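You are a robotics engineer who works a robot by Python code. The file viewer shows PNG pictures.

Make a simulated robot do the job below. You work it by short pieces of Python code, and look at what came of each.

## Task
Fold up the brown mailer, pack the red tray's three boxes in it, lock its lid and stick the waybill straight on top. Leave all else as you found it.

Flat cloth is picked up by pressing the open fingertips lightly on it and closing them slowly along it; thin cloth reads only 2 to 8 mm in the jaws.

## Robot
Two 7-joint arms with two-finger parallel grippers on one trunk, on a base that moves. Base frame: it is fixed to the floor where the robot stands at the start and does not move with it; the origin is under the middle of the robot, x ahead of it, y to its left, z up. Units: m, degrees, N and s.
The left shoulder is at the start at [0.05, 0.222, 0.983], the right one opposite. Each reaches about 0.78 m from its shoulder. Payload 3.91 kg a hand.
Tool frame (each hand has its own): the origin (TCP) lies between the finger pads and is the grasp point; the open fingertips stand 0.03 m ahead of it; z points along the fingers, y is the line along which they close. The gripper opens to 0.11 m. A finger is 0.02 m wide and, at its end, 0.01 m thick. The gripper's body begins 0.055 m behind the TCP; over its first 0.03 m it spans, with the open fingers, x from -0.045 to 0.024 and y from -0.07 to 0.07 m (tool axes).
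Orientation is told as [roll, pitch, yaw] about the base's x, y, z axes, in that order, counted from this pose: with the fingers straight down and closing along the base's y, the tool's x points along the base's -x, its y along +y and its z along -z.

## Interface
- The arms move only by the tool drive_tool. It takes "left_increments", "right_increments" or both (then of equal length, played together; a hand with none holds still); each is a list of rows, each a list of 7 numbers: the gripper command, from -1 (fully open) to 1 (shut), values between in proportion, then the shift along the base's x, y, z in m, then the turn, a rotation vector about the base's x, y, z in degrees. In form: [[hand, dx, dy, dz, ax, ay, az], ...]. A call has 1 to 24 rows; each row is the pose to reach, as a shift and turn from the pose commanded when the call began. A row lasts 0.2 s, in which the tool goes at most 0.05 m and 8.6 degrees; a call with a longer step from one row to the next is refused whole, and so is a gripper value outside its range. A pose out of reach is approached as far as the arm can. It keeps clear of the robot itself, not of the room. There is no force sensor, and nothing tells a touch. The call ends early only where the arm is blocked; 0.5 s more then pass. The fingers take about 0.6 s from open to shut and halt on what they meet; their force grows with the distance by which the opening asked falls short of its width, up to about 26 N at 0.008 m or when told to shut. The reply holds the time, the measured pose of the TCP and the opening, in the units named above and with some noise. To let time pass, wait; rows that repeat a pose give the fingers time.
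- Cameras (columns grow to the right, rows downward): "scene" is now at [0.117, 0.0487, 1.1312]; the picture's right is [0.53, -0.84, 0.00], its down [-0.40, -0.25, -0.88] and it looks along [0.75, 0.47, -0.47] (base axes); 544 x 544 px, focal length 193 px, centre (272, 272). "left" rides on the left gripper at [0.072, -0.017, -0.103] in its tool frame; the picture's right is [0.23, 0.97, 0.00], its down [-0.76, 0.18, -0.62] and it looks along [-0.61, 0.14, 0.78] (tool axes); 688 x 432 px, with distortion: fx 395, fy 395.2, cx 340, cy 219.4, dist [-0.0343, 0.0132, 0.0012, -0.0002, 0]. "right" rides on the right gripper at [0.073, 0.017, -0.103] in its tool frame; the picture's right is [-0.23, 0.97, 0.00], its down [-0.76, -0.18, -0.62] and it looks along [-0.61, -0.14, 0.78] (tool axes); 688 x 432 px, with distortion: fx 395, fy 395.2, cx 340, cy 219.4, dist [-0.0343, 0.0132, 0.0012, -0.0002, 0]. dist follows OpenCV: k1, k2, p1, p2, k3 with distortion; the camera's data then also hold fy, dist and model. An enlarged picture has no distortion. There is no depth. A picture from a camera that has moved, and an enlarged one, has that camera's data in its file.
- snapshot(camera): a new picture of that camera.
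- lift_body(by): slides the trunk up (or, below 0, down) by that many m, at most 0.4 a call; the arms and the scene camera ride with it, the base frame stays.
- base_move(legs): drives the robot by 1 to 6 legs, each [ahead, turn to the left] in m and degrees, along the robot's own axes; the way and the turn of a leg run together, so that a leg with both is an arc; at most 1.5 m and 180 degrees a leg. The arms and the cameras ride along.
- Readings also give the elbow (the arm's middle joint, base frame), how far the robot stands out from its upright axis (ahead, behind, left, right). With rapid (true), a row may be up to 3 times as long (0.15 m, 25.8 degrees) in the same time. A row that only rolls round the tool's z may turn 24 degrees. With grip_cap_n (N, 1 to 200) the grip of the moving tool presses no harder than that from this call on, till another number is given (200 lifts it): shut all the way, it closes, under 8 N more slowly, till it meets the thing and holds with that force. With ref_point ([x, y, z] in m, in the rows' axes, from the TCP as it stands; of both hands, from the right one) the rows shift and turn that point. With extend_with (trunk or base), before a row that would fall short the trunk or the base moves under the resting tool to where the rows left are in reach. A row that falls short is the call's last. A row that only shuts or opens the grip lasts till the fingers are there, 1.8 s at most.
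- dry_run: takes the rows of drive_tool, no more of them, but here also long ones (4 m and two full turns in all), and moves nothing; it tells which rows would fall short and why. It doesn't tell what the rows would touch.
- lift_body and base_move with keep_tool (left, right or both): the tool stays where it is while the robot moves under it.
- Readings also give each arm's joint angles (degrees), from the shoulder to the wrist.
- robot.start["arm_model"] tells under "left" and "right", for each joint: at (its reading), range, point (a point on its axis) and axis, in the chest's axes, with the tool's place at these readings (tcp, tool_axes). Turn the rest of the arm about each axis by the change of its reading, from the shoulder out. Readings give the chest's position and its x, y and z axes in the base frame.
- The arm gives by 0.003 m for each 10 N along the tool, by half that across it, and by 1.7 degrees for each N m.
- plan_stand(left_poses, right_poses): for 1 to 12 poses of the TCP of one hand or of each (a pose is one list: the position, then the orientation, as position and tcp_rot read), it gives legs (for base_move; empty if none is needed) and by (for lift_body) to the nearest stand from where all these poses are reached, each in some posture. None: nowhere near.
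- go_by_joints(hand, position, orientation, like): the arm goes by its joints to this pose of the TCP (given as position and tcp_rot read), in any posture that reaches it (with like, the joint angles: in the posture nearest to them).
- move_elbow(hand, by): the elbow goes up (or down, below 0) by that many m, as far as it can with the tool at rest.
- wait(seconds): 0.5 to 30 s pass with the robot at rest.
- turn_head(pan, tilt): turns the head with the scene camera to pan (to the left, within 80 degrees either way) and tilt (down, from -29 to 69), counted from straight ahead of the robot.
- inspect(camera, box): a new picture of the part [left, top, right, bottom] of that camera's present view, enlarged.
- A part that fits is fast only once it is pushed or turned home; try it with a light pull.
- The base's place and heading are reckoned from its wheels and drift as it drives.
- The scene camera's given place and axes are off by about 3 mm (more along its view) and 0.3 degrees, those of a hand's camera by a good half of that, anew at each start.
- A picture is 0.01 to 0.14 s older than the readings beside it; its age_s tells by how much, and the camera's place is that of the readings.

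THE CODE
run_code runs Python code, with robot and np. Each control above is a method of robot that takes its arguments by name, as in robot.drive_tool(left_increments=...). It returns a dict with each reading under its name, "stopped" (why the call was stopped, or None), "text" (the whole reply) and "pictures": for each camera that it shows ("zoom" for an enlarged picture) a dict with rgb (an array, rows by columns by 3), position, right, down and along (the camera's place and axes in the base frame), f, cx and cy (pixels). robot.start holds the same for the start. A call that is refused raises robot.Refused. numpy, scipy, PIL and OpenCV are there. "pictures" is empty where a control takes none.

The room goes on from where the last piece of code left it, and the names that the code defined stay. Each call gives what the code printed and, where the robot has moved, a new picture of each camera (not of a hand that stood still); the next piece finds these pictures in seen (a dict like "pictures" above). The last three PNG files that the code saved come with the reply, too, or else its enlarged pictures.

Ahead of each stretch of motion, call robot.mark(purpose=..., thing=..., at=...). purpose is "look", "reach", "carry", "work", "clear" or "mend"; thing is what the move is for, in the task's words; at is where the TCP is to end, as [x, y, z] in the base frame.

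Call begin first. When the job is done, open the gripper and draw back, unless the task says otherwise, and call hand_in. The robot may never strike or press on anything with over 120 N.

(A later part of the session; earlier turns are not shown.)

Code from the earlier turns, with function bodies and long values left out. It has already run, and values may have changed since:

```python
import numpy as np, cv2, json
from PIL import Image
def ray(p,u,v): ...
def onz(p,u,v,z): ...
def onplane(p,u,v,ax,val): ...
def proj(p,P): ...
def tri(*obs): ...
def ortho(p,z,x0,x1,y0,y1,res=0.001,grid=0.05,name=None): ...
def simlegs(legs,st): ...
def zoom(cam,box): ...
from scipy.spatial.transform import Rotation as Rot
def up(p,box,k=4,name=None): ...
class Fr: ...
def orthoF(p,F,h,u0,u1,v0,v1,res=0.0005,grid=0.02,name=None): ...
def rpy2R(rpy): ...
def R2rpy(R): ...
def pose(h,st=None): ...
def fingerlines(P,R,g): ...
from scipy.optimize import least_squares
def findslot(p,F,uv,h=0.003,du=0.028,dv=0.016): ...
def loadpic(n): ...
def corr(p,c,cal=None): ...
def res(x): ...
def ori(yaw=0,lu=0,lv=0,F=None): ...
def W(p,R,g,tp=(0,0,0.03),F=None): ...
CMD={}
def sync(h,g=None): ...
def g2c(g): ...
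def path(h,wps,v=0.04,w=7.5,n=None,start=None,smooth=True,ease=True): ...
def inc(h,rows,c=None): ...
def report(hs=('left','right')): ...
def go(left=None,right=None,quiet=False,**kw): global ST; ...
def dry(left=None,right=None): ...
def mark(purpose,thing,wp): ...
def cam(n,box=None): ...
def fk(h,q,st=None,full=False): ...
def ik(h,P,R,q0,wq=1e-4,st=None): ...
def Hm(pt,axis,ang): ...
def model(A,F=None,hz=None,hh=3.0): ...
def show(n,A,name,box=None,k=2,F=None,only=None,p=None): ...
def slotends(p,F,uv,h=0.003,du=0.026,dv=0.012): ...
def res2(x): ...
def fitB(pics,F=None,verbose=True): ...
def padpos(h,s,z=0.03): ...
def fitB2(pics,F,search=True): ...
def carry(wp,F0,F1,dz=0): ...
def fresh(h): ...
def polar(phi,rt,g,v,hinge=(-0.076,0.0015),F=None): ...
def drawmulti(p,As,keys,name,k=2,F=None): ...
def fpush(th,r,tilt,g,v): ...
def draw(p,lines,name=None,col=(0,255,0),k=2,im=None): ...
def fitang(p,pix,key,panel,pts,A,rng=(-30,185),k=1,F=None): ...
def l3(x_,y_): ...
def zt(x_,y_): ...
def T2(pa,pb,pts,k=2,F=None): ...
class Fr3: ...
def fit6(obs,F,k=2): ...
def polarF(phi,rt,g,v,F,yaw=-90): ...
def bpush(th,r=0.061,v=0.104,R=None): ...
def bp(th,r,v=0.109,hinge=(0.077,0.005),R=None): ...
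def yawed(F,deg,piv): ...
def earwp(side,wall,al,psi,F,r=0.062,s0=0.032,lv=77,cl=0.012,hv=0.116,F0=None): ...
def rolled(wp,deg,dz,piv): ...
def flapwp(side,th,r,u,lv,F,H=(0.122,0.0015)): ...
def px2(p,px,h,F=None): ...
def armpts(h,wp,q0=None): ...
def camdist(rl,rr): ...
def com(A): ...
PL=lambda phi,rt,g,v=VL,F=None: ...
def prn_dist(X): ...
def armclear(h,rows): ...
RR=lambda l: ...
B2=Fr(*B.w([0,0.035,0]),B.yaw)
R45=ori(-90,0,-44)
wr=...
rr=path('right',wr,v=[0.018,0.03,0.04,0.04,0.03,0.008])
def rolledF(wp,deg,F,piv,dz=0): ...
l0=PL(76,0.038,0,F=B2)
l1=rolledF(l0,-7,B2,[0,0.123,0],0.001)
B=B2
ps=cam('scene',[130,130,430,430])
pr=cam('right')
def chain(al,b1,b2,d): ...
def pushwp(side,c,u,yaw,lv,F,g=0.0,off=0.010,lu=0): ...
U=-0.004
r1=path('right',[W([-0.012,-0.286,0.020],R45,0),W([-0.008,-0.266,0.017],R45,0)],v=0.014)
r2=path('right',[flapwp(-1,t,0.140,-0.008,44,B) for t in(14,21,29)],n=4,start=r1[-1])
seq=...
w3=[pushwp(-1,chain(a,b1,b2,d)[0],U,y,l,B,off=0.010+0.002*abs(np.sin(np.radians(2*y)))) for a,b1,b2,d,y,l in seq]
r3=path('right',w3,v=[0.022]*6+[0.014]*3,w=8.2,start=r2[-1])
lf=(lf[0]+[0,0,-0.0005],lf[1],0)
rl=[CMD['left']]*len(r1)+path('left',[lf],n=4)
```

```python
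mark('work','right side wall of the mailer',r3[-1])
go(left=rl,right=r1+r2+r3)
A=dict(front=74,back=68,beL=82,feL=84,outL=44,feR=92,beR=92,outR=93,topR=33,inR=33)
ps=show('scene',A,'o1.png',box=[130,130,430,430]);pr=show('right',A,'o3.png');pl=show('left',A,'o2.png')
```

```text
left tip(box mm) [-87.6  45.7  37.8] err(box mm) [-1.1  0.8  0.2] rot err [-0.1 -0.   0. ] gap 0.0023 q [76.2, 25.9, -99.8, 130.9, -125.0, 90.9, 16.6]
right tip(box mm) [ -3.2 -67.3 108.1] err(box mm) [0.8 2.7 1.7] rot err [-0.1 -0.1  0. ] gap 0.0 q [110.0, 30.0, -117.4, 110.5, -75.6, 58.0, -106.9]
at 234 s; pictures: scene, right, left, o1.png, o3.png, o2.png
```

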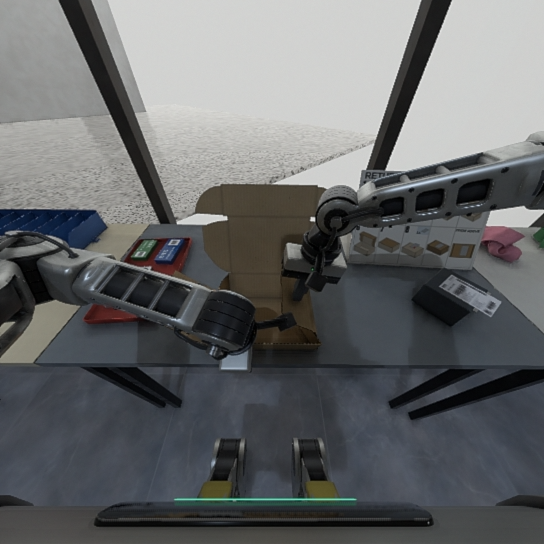

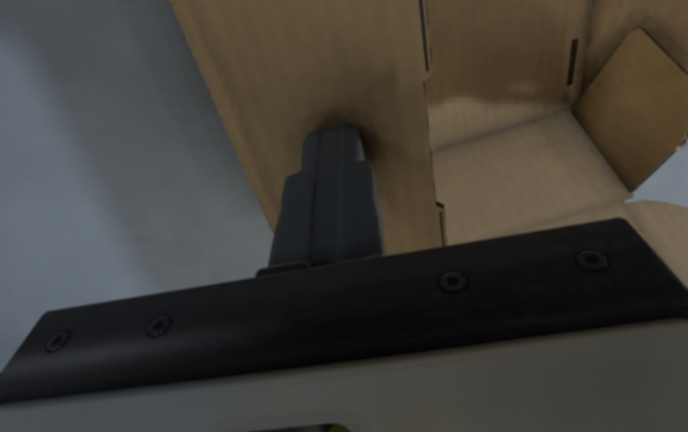

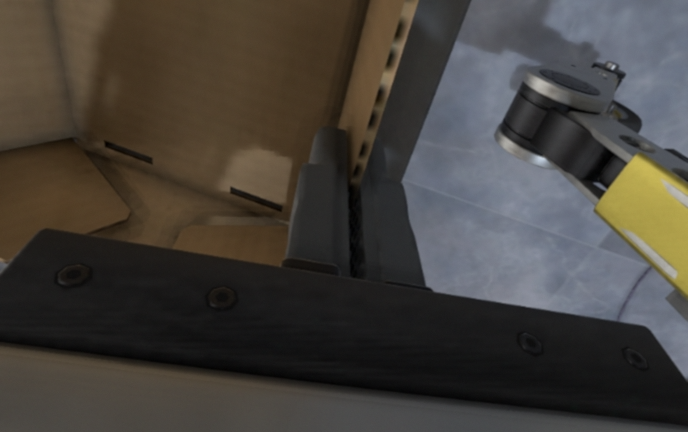

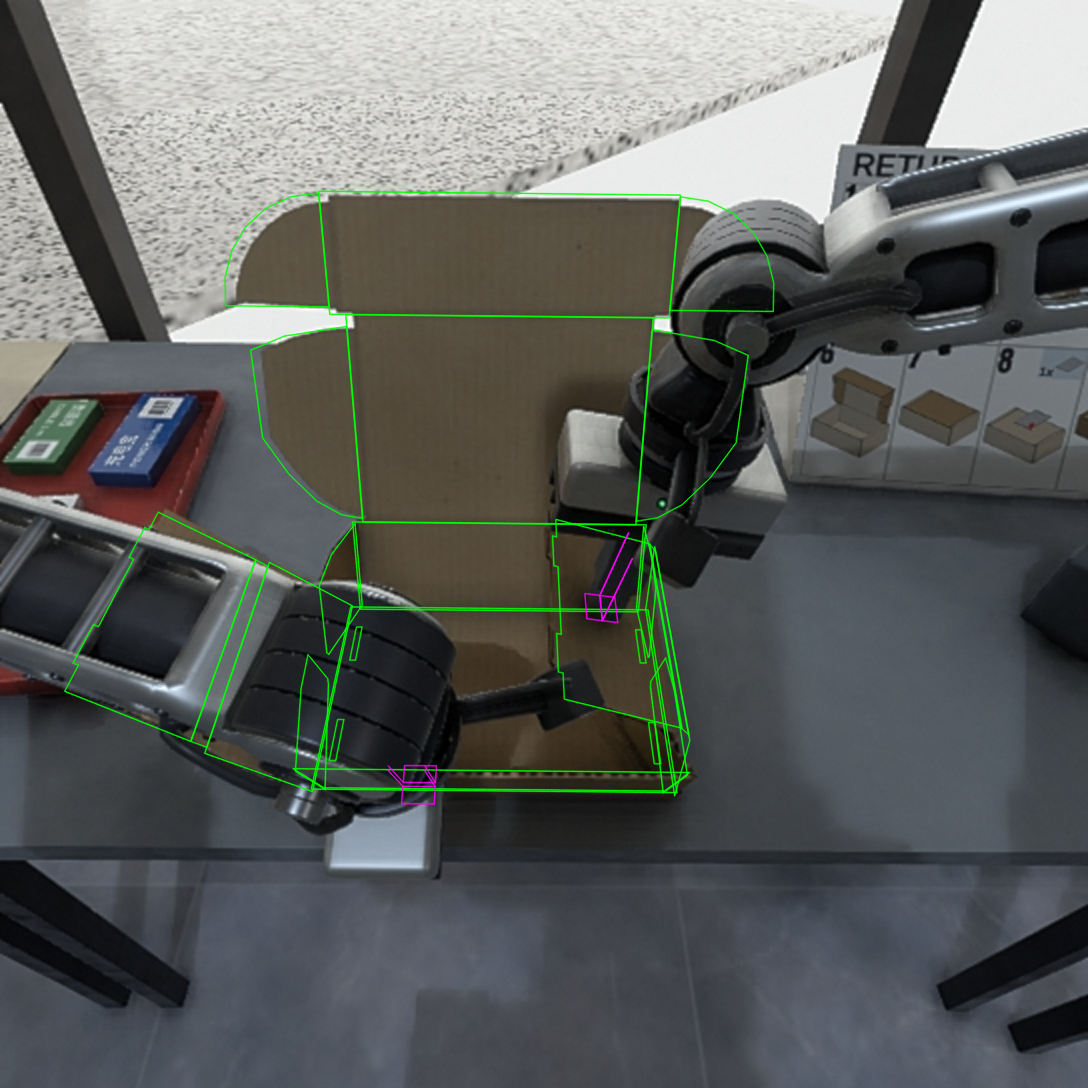

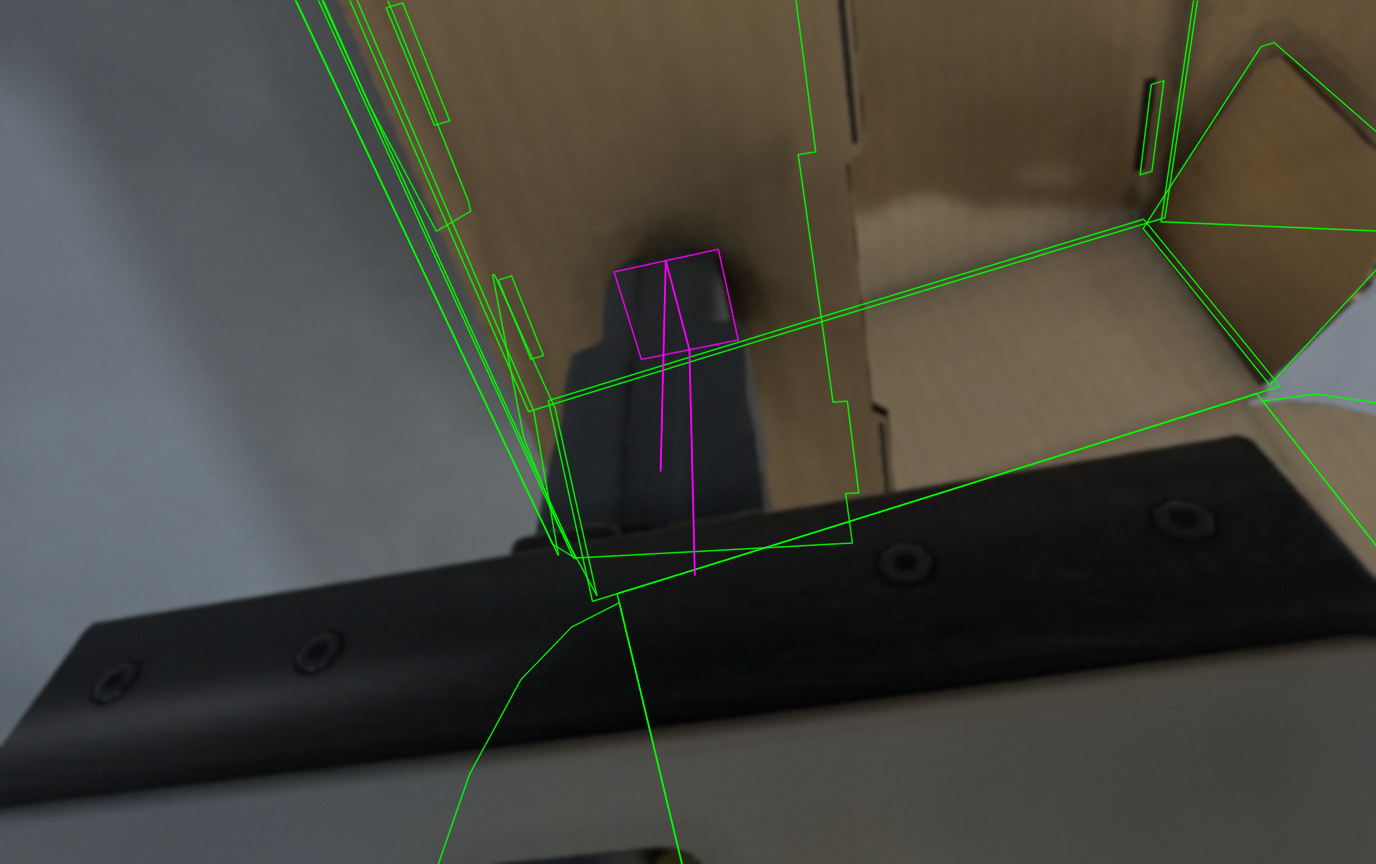

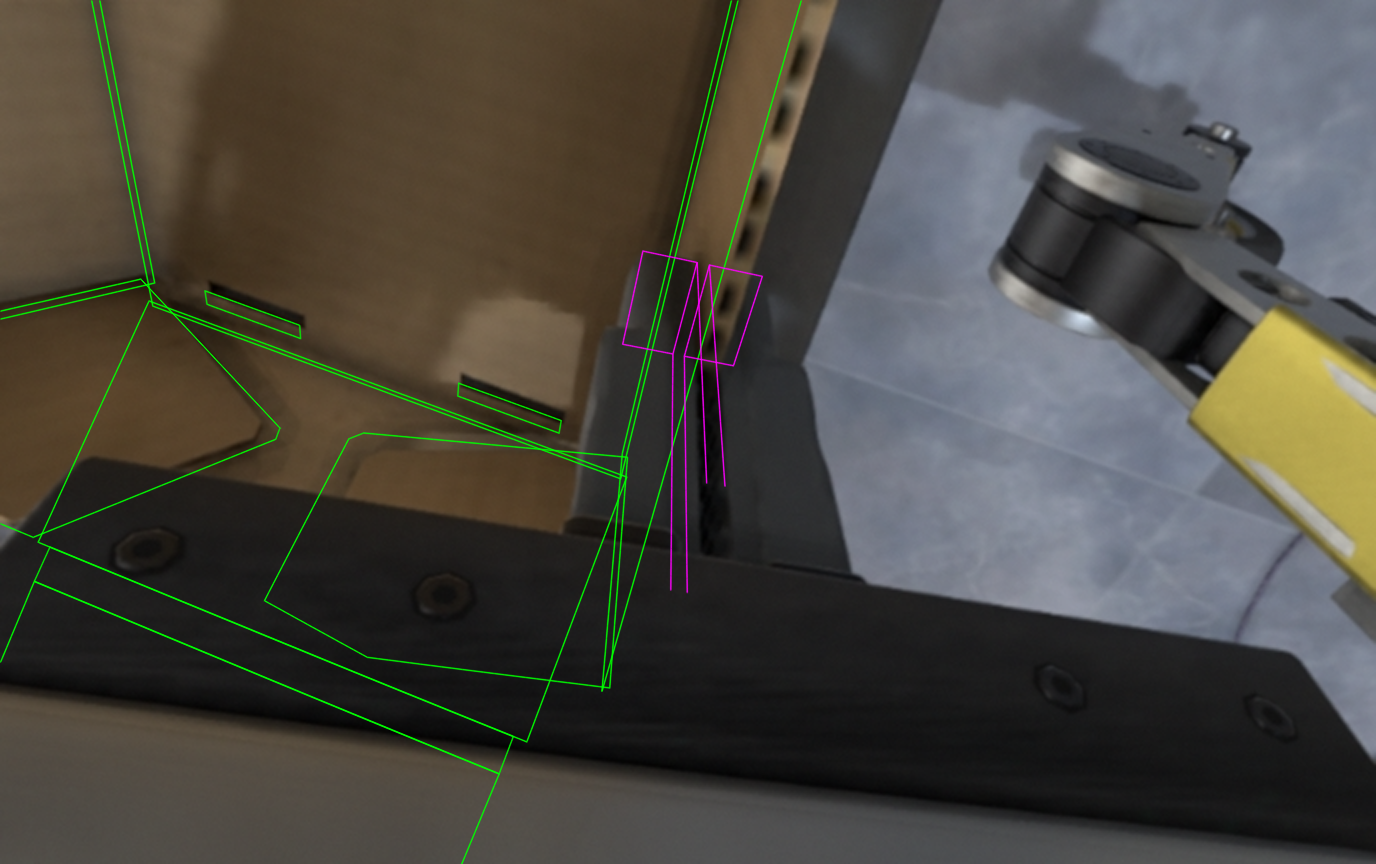

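```python
obs=[(pl,(56,111.2,3),(209,289)),(pl,(25,111.2,3),(305,321)),(pl,(-25,111.2,3),(461,381)),(pl,(-56,111.2,3),(564,419)),(pr,(25,111.2,3),(1151,78)),(pr,(56,111.2,3),(1138,169))]
Bn=fitB2([pl,pr],B)
pz=cam('scene',[255,265,345,355]);Image.fromarray(up(pz,(0,0,544,544),2)).save('o1.png')
for n,px,Q in[('tabin',(860,143),(25,-285)),('tabin2',(873,404),(27,-285))]: pass
print((B.l(Bn.o)*1000).round(1),Bn.yaw-B.yaw)
print('back',fitang(ps,(329,197),'back','flap',[(387,117)],{},k=2,F=Bn),fitang(pr,(1262,388),'back','back',[(152,116)],{},k=2,F=Bn))
```

```text
shift [ 3.4 -2.8] -0.07 6
[-24.7 111.2] [ 0.2 -0.1]
[ 24.7 111.2] [ 0.2 -0.5]
[ 56.1 111.2] [-0.4 -0.8]
[ 24.7 111.2] [-0.1  0.6]
[ 56.1 111.2] [-0.5  0.4]
shift [-0.3 -0. ] -0.11 5
[-1.9 -2.8  0. ] -0.18191428116782316
back [(64.5, 2.3)] [(63.0, 0.3)]
at 234 s; pictures: o1.png
```

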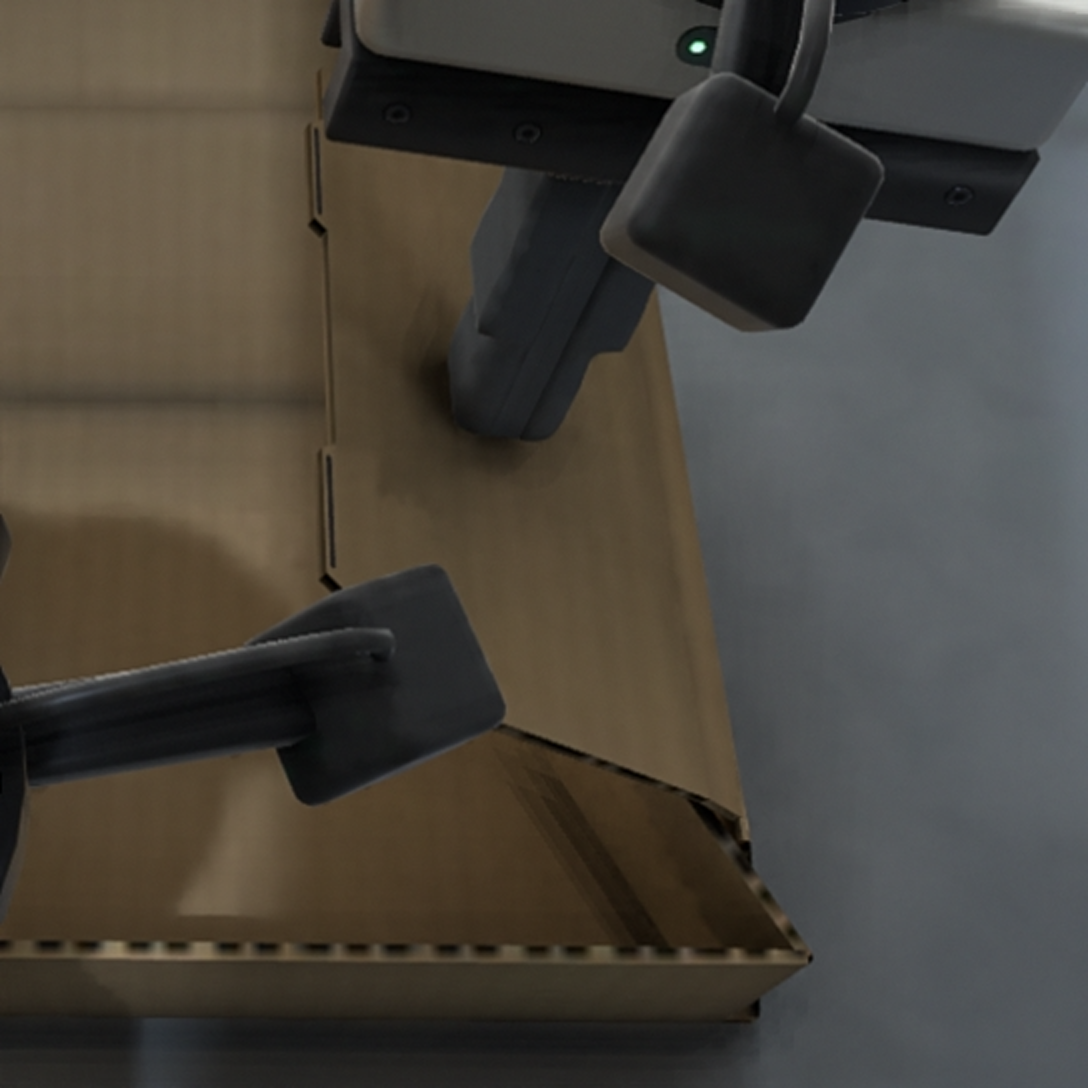

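```python
B=Bn
o=T2(pr,pz,{'tab_front_inner':((861,150),(321,452)),'tab_back_inner':((873,406),(315,226))},F=B)
print(fitang(pz,(745,848),'outR','outR',[(-77.5,-199)],{},k=2))
A=dict(front=74,back=64,beL=82,feL=84,outL=44,feR=108,beR=105,outR=98,topR=32,inR=27)
show('scene',A,'o1.png',p=pz,only=['outR','topR','inR','feR','front','base']);show('right',A,'o2.png',p=pr);
print(chain(98,32,27,0.0755)[0])
for k in('beL','feL'): print(k)
print(fitang(pl,(258,431),'beL','beL',[(80,187)],dict(back=64),k=2),fitang(pl,(360,456),'feL','feL',[(-80,187)],dict(front=74),k=2))
```

```text
tab_front_inner [-27.  -31.  123.9] 0.1
tab_back_inner [ 28.2 -31.5 120.5] 1.0
[(100.5, 0.2)]
[0.0356 0.1167]
beL
feL
[(83.0, 1.6)] [(77.0, 1.4)]
at 234 s; pictures: o1.png, o2.png
```

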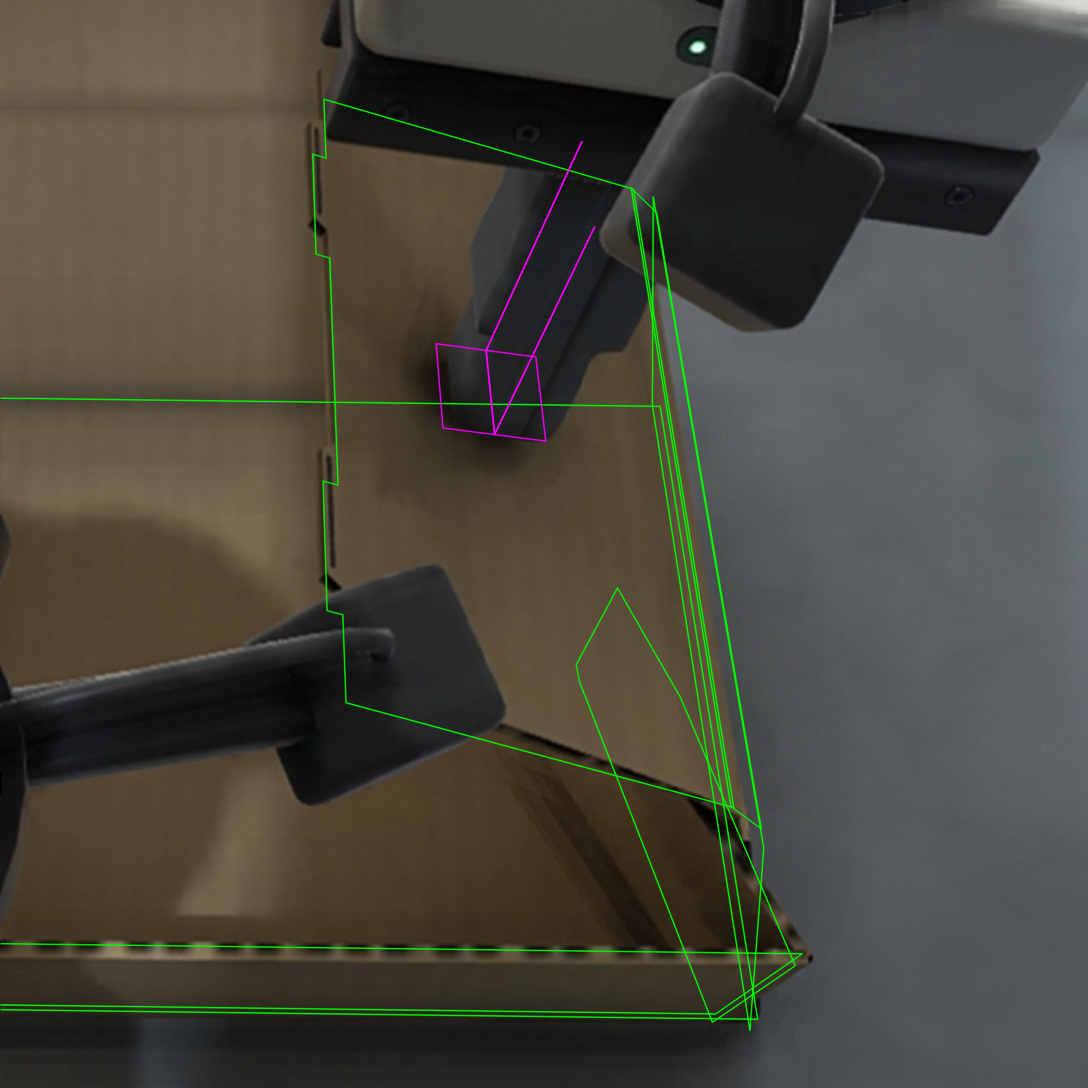

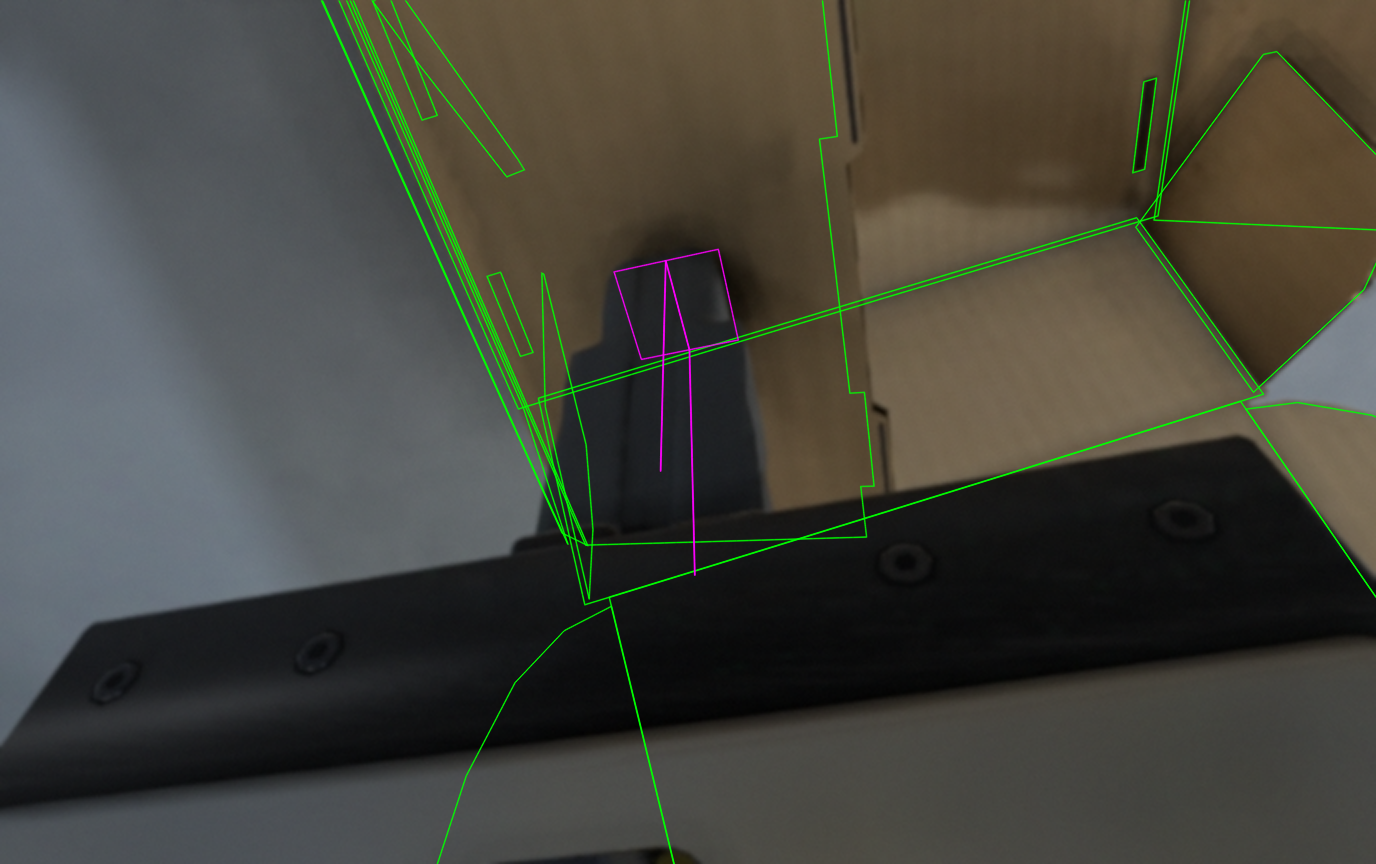

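```python
w4=pushwp(-1,chain(87,39,39,0.050)[0],U,0,6,B)
rr=path('right',[w4],v=0.006)
g_=(CMD['left'][0],CMD['left'][1],0.022)
RP=lambda t: ori(90,t,0,B)
wl=[PL(75,0.05,0.026,v=0.066),PL(78,0.085,0.04,v=0.086),W([-0.055,0.108,0.108],RP(-6),0.08),W([0.0,0.122,0.106],RP(-2),0.108),W([0.008,0.124,0.095],RP(-2),0.108)]
rl=[CMD['left']]*(len(rr)-1)+[g_]+path('left',wl,v=[0.022,0.03,0.035,0.035,0.012],start=g_)
print(camdist(rl,rr));dry(left=rl,right=rr)
mark('reach','left ears of the mailer',rl[-1])
go(left=rl,right=rr)
A=dict(front=74,back=63.5,beL=83,feL=77,outL=44,feR=92,beR=92,outR=87,topR=39,inR=39)
ps=show('scene',A,'o1.png',box=[170,200,380,410]);pr=show('right',A,'o3.png');pl=show('left',A,'o2.png')
print(padpos('left',1),padpos('left',-1))
```

```text
[84, 83, 82, 87, 88, 94, 111, 136, 156, 161]
every row is in reach
left tip(box mm) [  9.  123.8  94. ] err(box mm) [ 1.  -0.1 -1. ] rot err [-0.2 -0.1  0.2] gap 0.1085 q [83.4, 39.6, -87.9, 111.3, -97.3, 89.1, -18.9]
right tip(box mm) [ -3.6 -78.5 103.3] err(box mm) [0.3 3.3 3. ] rot err [ 0.3 -0.1  0.2] gap 0.0 q [110.9, 28.8, -118.8, 110.6, -76.4, 60.9, -105.6]
[-45.2 123.6  92. ] [ 63.2 124.   96. ]
at 236 s; pictures: scene, right, left, o1.png, o3.png, o2.png
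```

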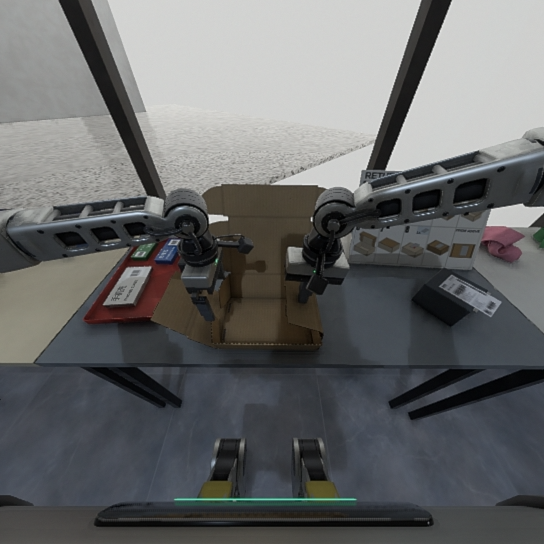

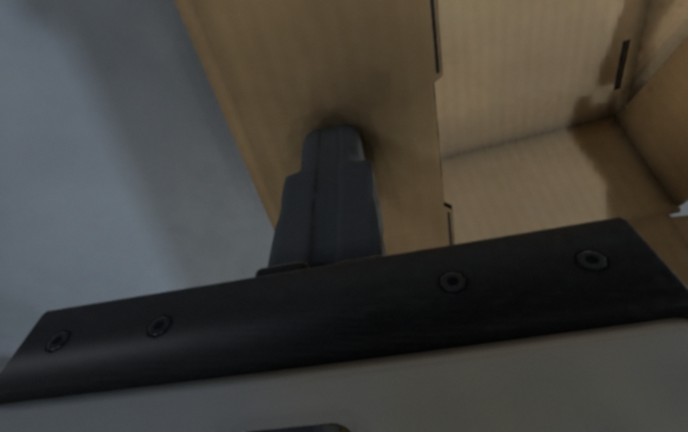

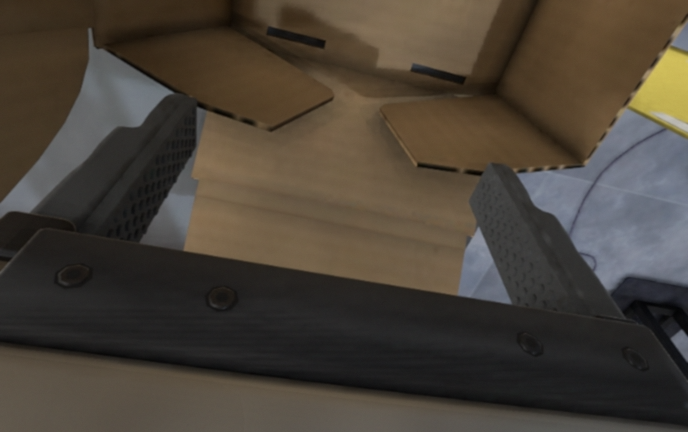

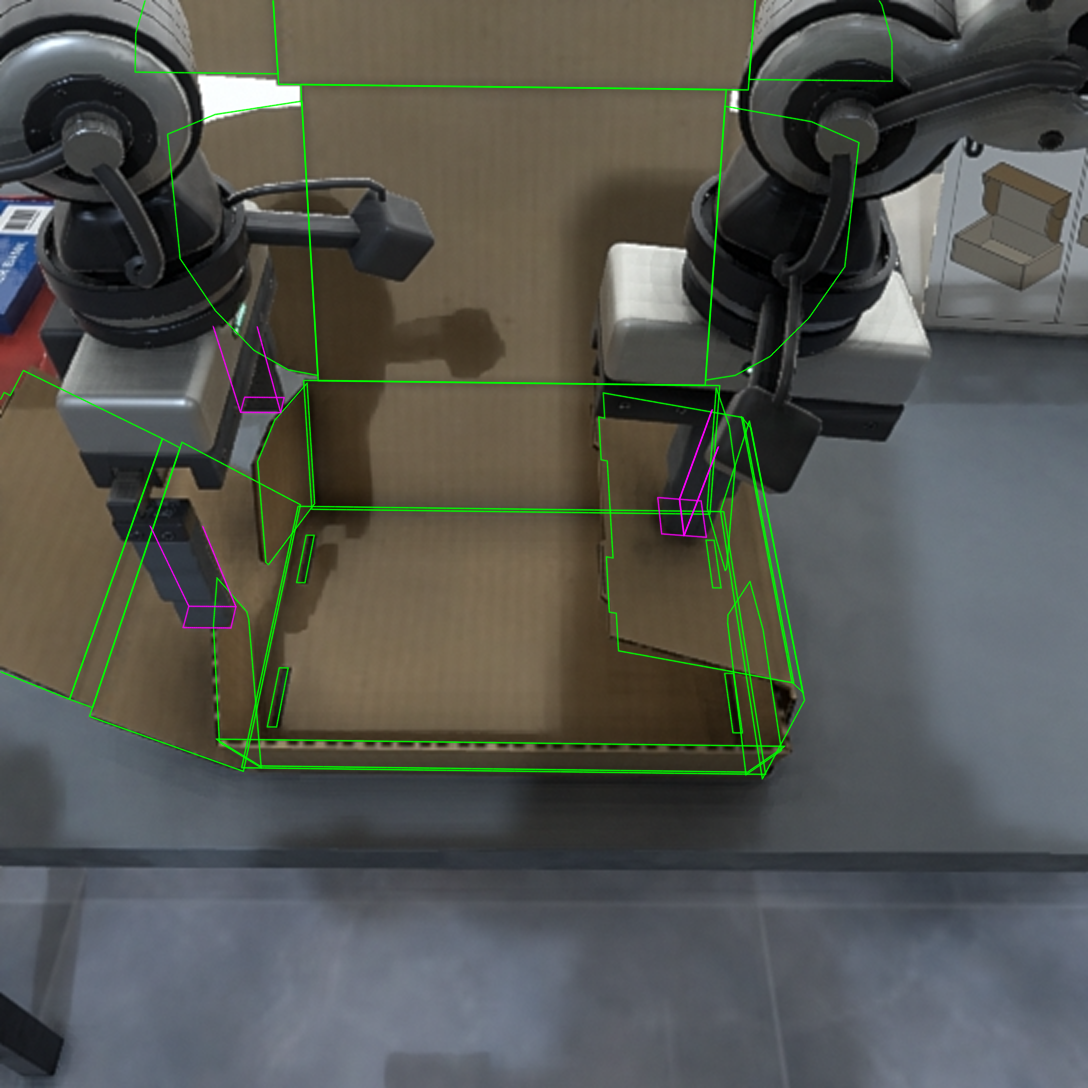

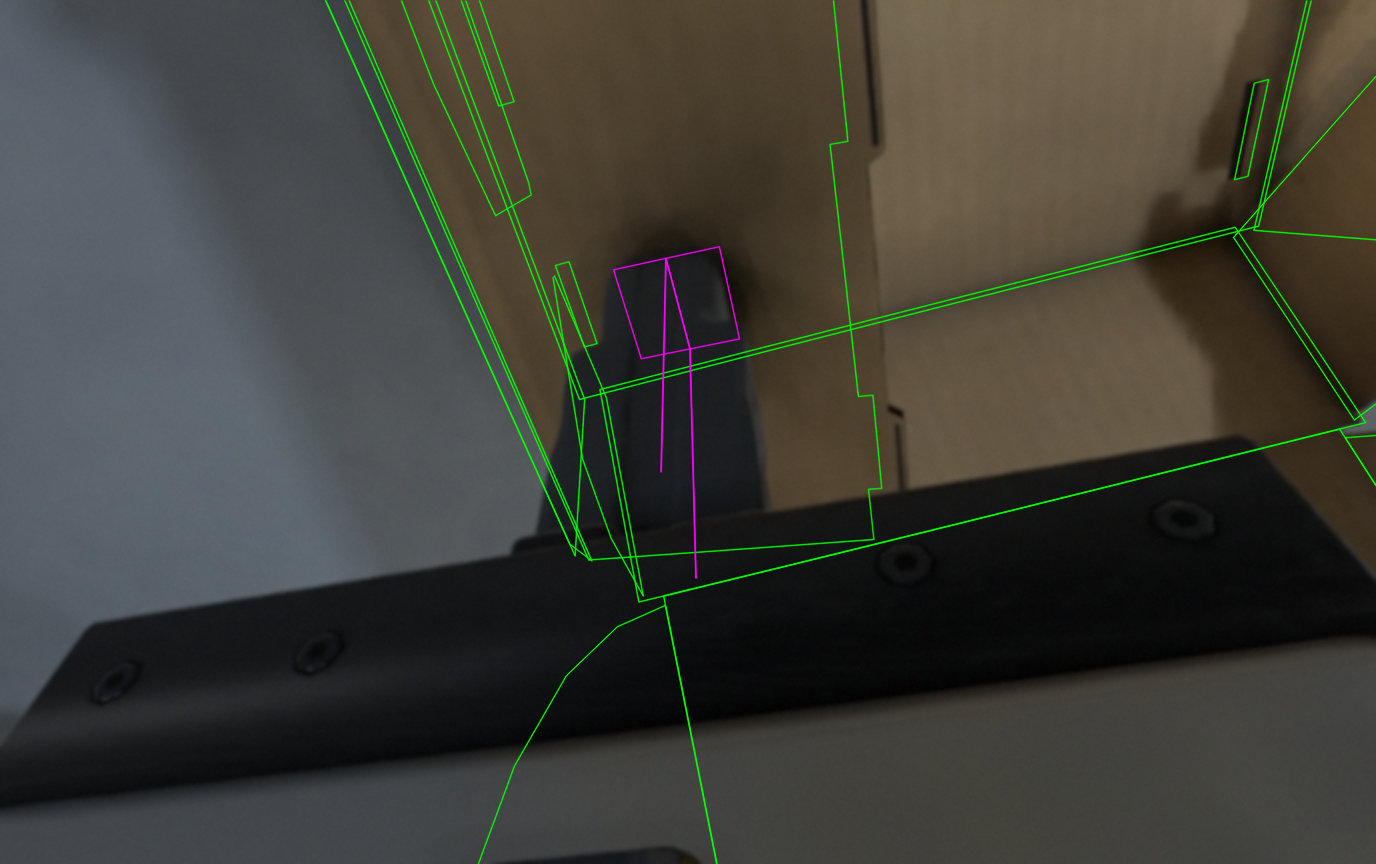

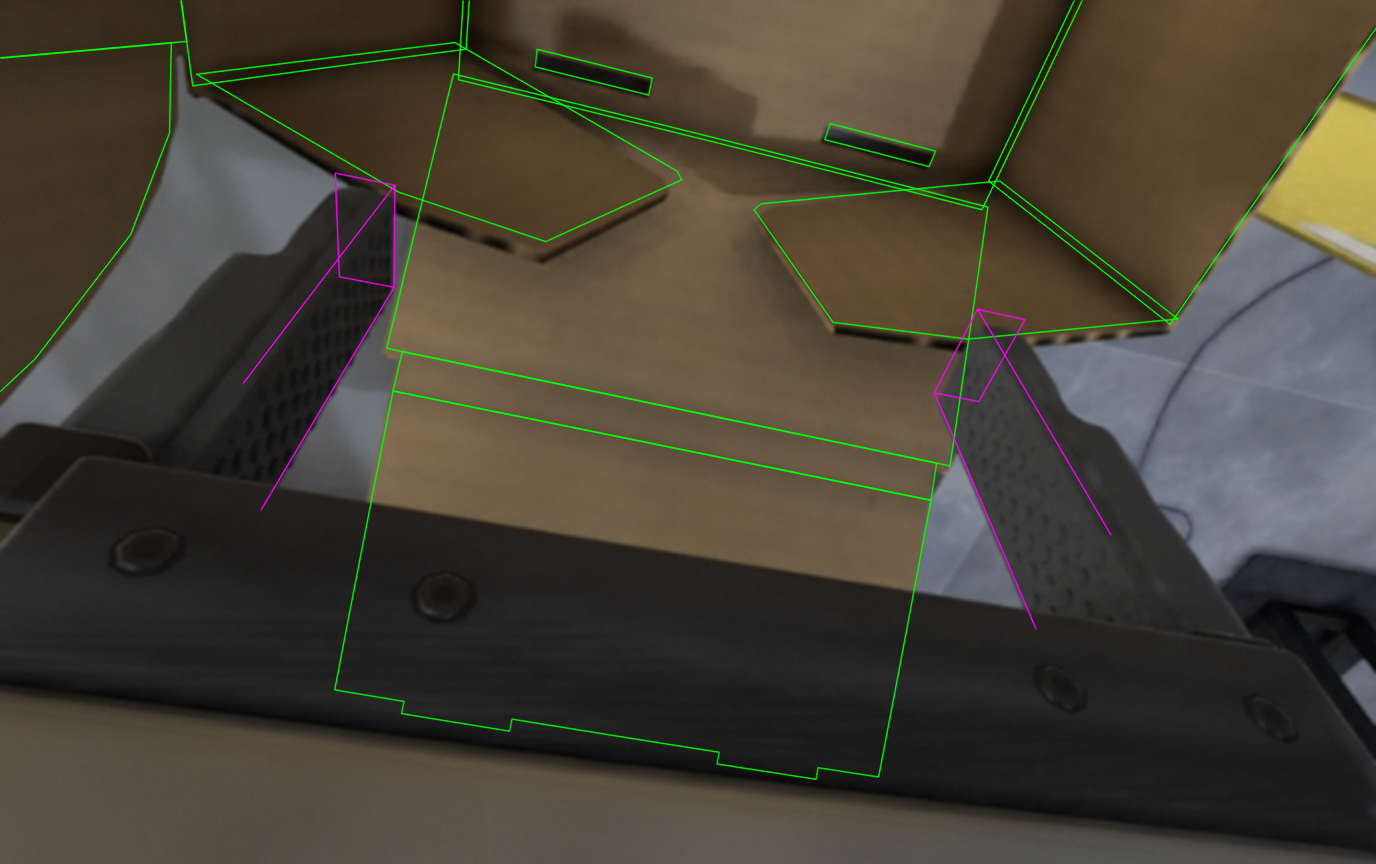

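```python
def corner(al,n=0.0485,s=0.073):
    a=np.radians(al);return 0.076+s*np.cos(a)-n*np.sin(a),0.0015+s*np.sin(a)+n*np.cos(a)
def Pwp(ab,af,v,press,ob=0.0015,of=0.002):
    ub,hb=corner(ab);uf,hf=corner(af);ub-=ob;uf=-(uf-of)
    t=-np.degrees(np.arctan2(hb-hf,ub-uf))
    return W([(ub+uf)/2,v,(hb+hf)/2-press],RP(t),np.hypot(ub-uf,hb-hf))
wp=[Pwp(63.5,74,0.1245,-0.001)]+[Pwp(63.5+t*27,74+t*16.5,0.1245-0.007*t,0.0005+0.001*t) for t in np.linspace(0.12,1,8)]
for w in wp: print((B.l(w[0]+w[1]@[0,0,.03])*1000).round(1),round(w[2]*1000,1))
w5=(w4[0]+B.R@[0,-0.003,-0.001],w4[1],0)
mark('work','left ears of the mailer (drawing the long walls upright)',wp[-1])
go(left=wp,right=path('right',[w5],n=2))
A=dict(front=90,back=90,beL=88,feL=88,outL=44,feR=90,beR=90,outR=88,topR=39,inR=39)
ps=show('scene',A,'o1.png',box=[170,200,380,410]);pr=show('right',A,'o3.png');pl=show('left',A,'o2.png')
```

```text
[  8.1 124.5  87.8] 111.2
[  7.1 123.7  85.3] 103.5
[  6.  122.8  84.1] 95.4
[  5.  121.9  82.6] 87.5
[  4. 121.  81.] 79.7
[  3.  120.1  79.2] 72.0
[  2.  119.3  77.2] 64.6
[  1.1 118.4  75. ] 57.3
[  0.3 117.5  72.6] 50.2
left tip(box mm) [  0.5 116.9  78.6] err(box mm) [-0.  -0.7  6. ] rot err [ 0.3 -0.5 -0. ] gap 0.0493 q [81.7, 38.0, -89.0, 110.7, -98.1, 88.6, -17.7]
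right tip(box mm) [ -3.3 -82.6 102. ] err(box mm) [0.6 2.2 2.7] rot err [ 0.2 -0.2  0.1] gap 0.0 q [110.7, 29.3, -119.2, 110.8, -76.9, 60.8, -105.8]
at 238 s; pictures: scene, right, left, o1.png, o3.png, o2.png
```

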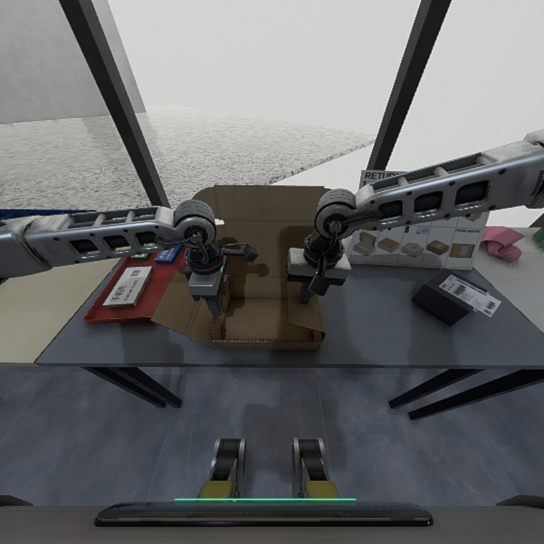

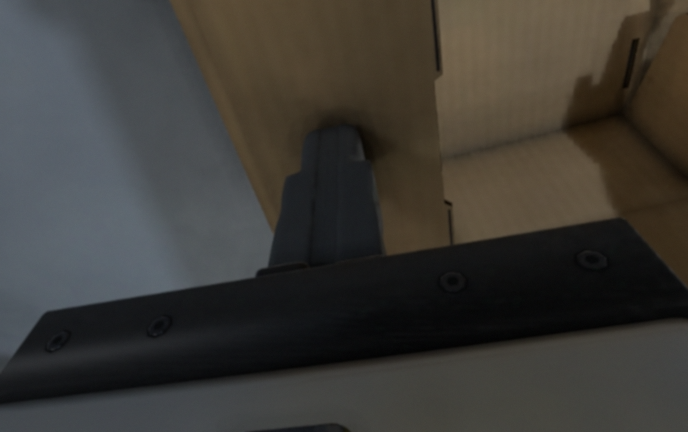

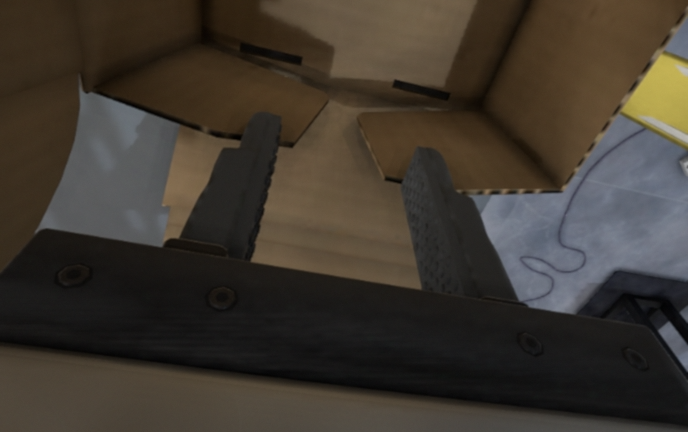

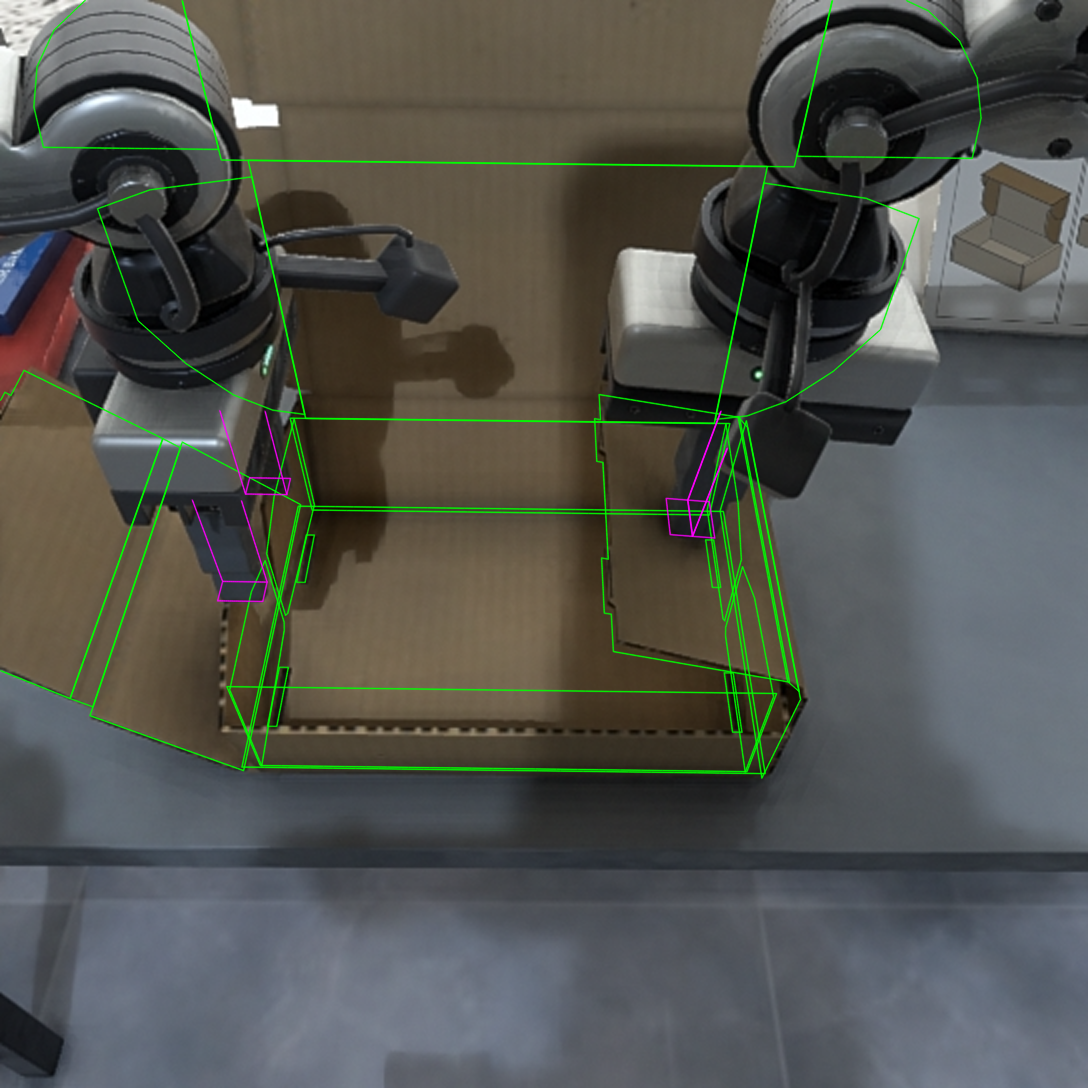

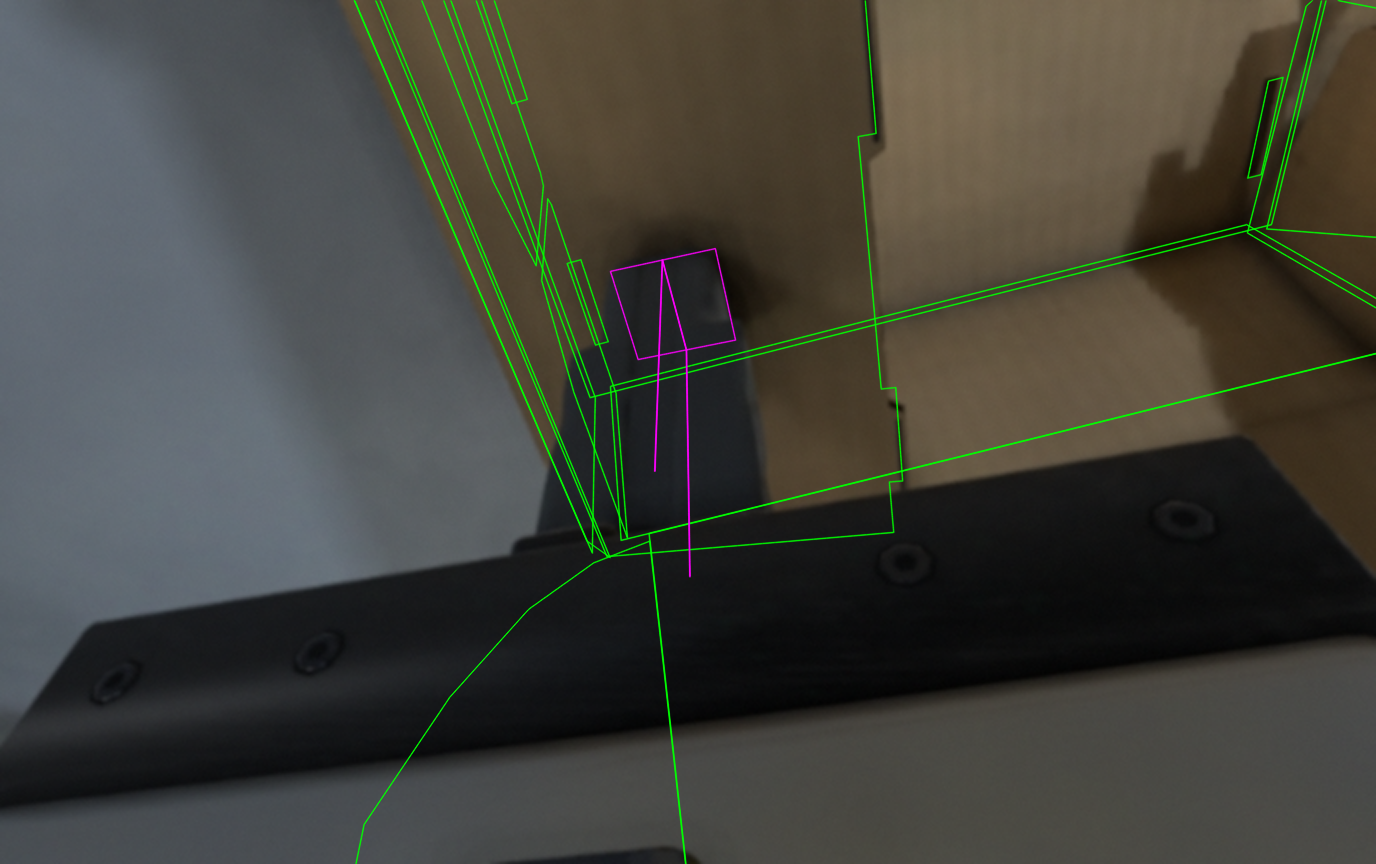

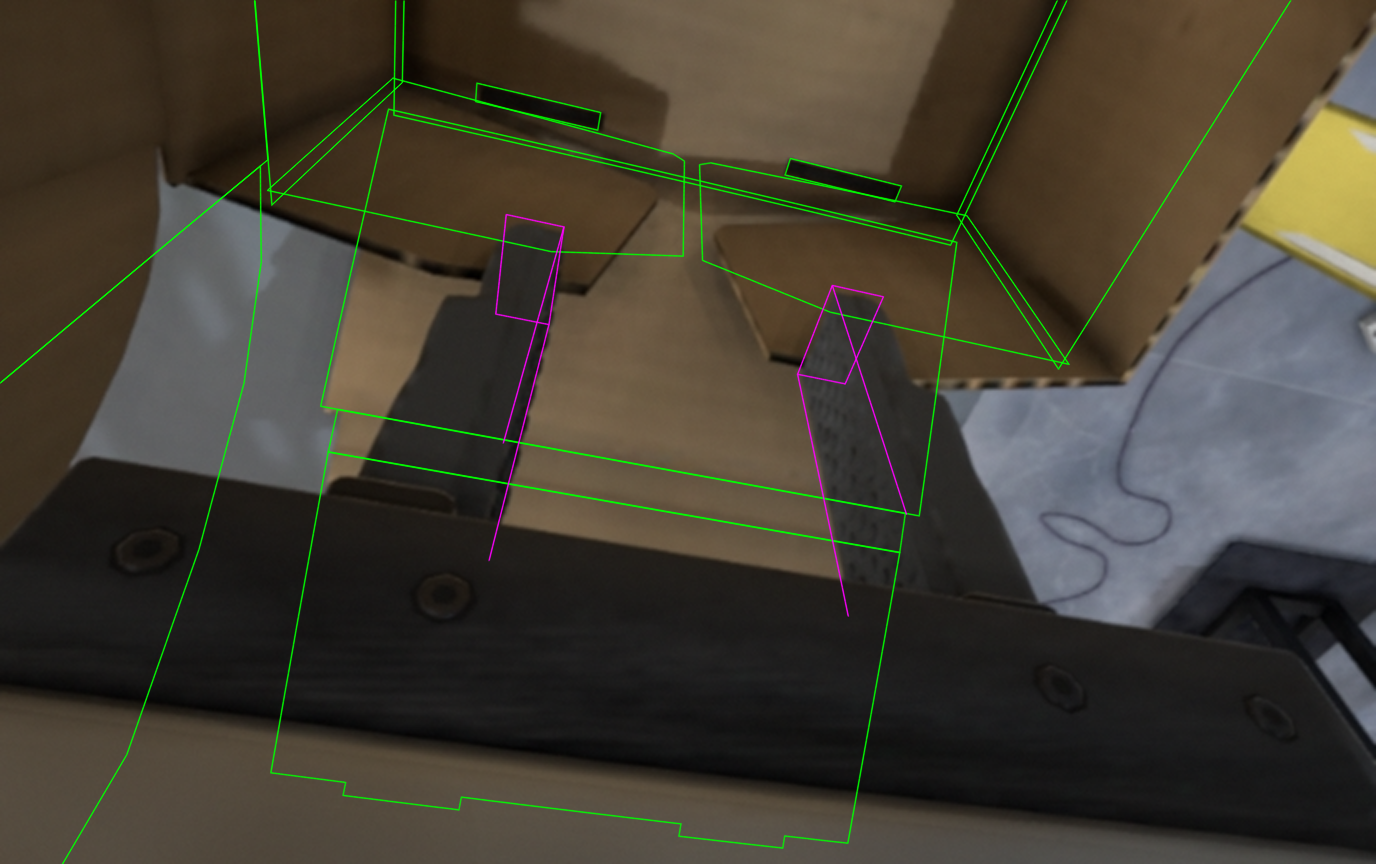

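```python
def fitA(obs,A0,keys,F=None,verbose=True):
    """obs: (pic,panel,(u,v,h) blank mm,px2x)"""
    F=F or B
    def f(x):
        A=dict(A0);A.update(zip(keys,x));model(A,F);out=[]
        for p,pan,Q,px in obs:
            X=F.w((model.T[pan]@np.r_[Q,1])[:3]/1000);d=np.linalg.norm(X-p['position'])
            out+=list((proj(p,X)[0]-((np.array(px)+.5)/2-.5))/p['f']*d*1000)
        return np.array(out)
    s=least_squares(f,[float(A0.get(k,0)) for k in keys]);A=dict(A0);A.update(zip(keys,s.x.round(1)))
    if verbose: print({k:float(A[k]) for k in keys},s.fun.round(1))
    return A
obs=[(pl,'back',(152,116.5,1.5),(174,183)),(pl,'beL',(149,163,1.5),(412,262)),(pl,'beL',(137,188,1.5),(586,292)),(pl,'beL',(82,188,3),(657,201)),
(pl,'front',(-152,116.5,1.5),(1126,382)),(pl,'feL',(-137,188,1.5),(769,358)),(pl,'feL',(-82,188,3),(714,238))]
A=fitA(obs,A,['front','back','beL','feL'])
model(A,B)
for pan,Q in[('beL',(149,163,1.5)),('beL',(137,188,1.5)),('beL',(80,187,0)),('feL',(-149,163,1.5)),('feL',(-137,188,1.5)),('feL',(-80,187,0))]: print(pan,Q,(model.T[pan]@np.r_[Q,1])[:3].round(1))
print(padpos('left',1),padpos('left',-1))
show('left',A,'o2.png',p=pl);
p=cam('left',[220,80,480,240]);Image.fromarray(up(p,(0,0,p['rgb'].shape[1],p['rgb'].shape[0]),2)).save('o1.png')
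```

```text
{'front': 77.2, 'back': 75.4, 'beL': 85.6, 'feL': 79.7} [-2.7 -0.1  2.3  1.5 -0.9  0.9  1.8 -1.3  0.5  2.1 -0.1  1.5 -2.2 -1.6]
beL (149, 163, 1.5) [ 47.1 117.8  84.5]
beL (137, 188, 1.5) [ 20.  119.7  79.1]
beL (80, 187, 0) [  6.7 121.1  23.7]
feL (-149, 163, 1.5) [-45.2 122.8  83.4]
feL (-137, 188, 1.5) [-18.5 127.2  77.1]
feL (-80, 187, 0) [ -7.1 128.5  21.3]
[-24.2 116.9  78.4] [ 25.1 116.9  78.8]
at 238 s; pictures: o2.png, o1.png
```

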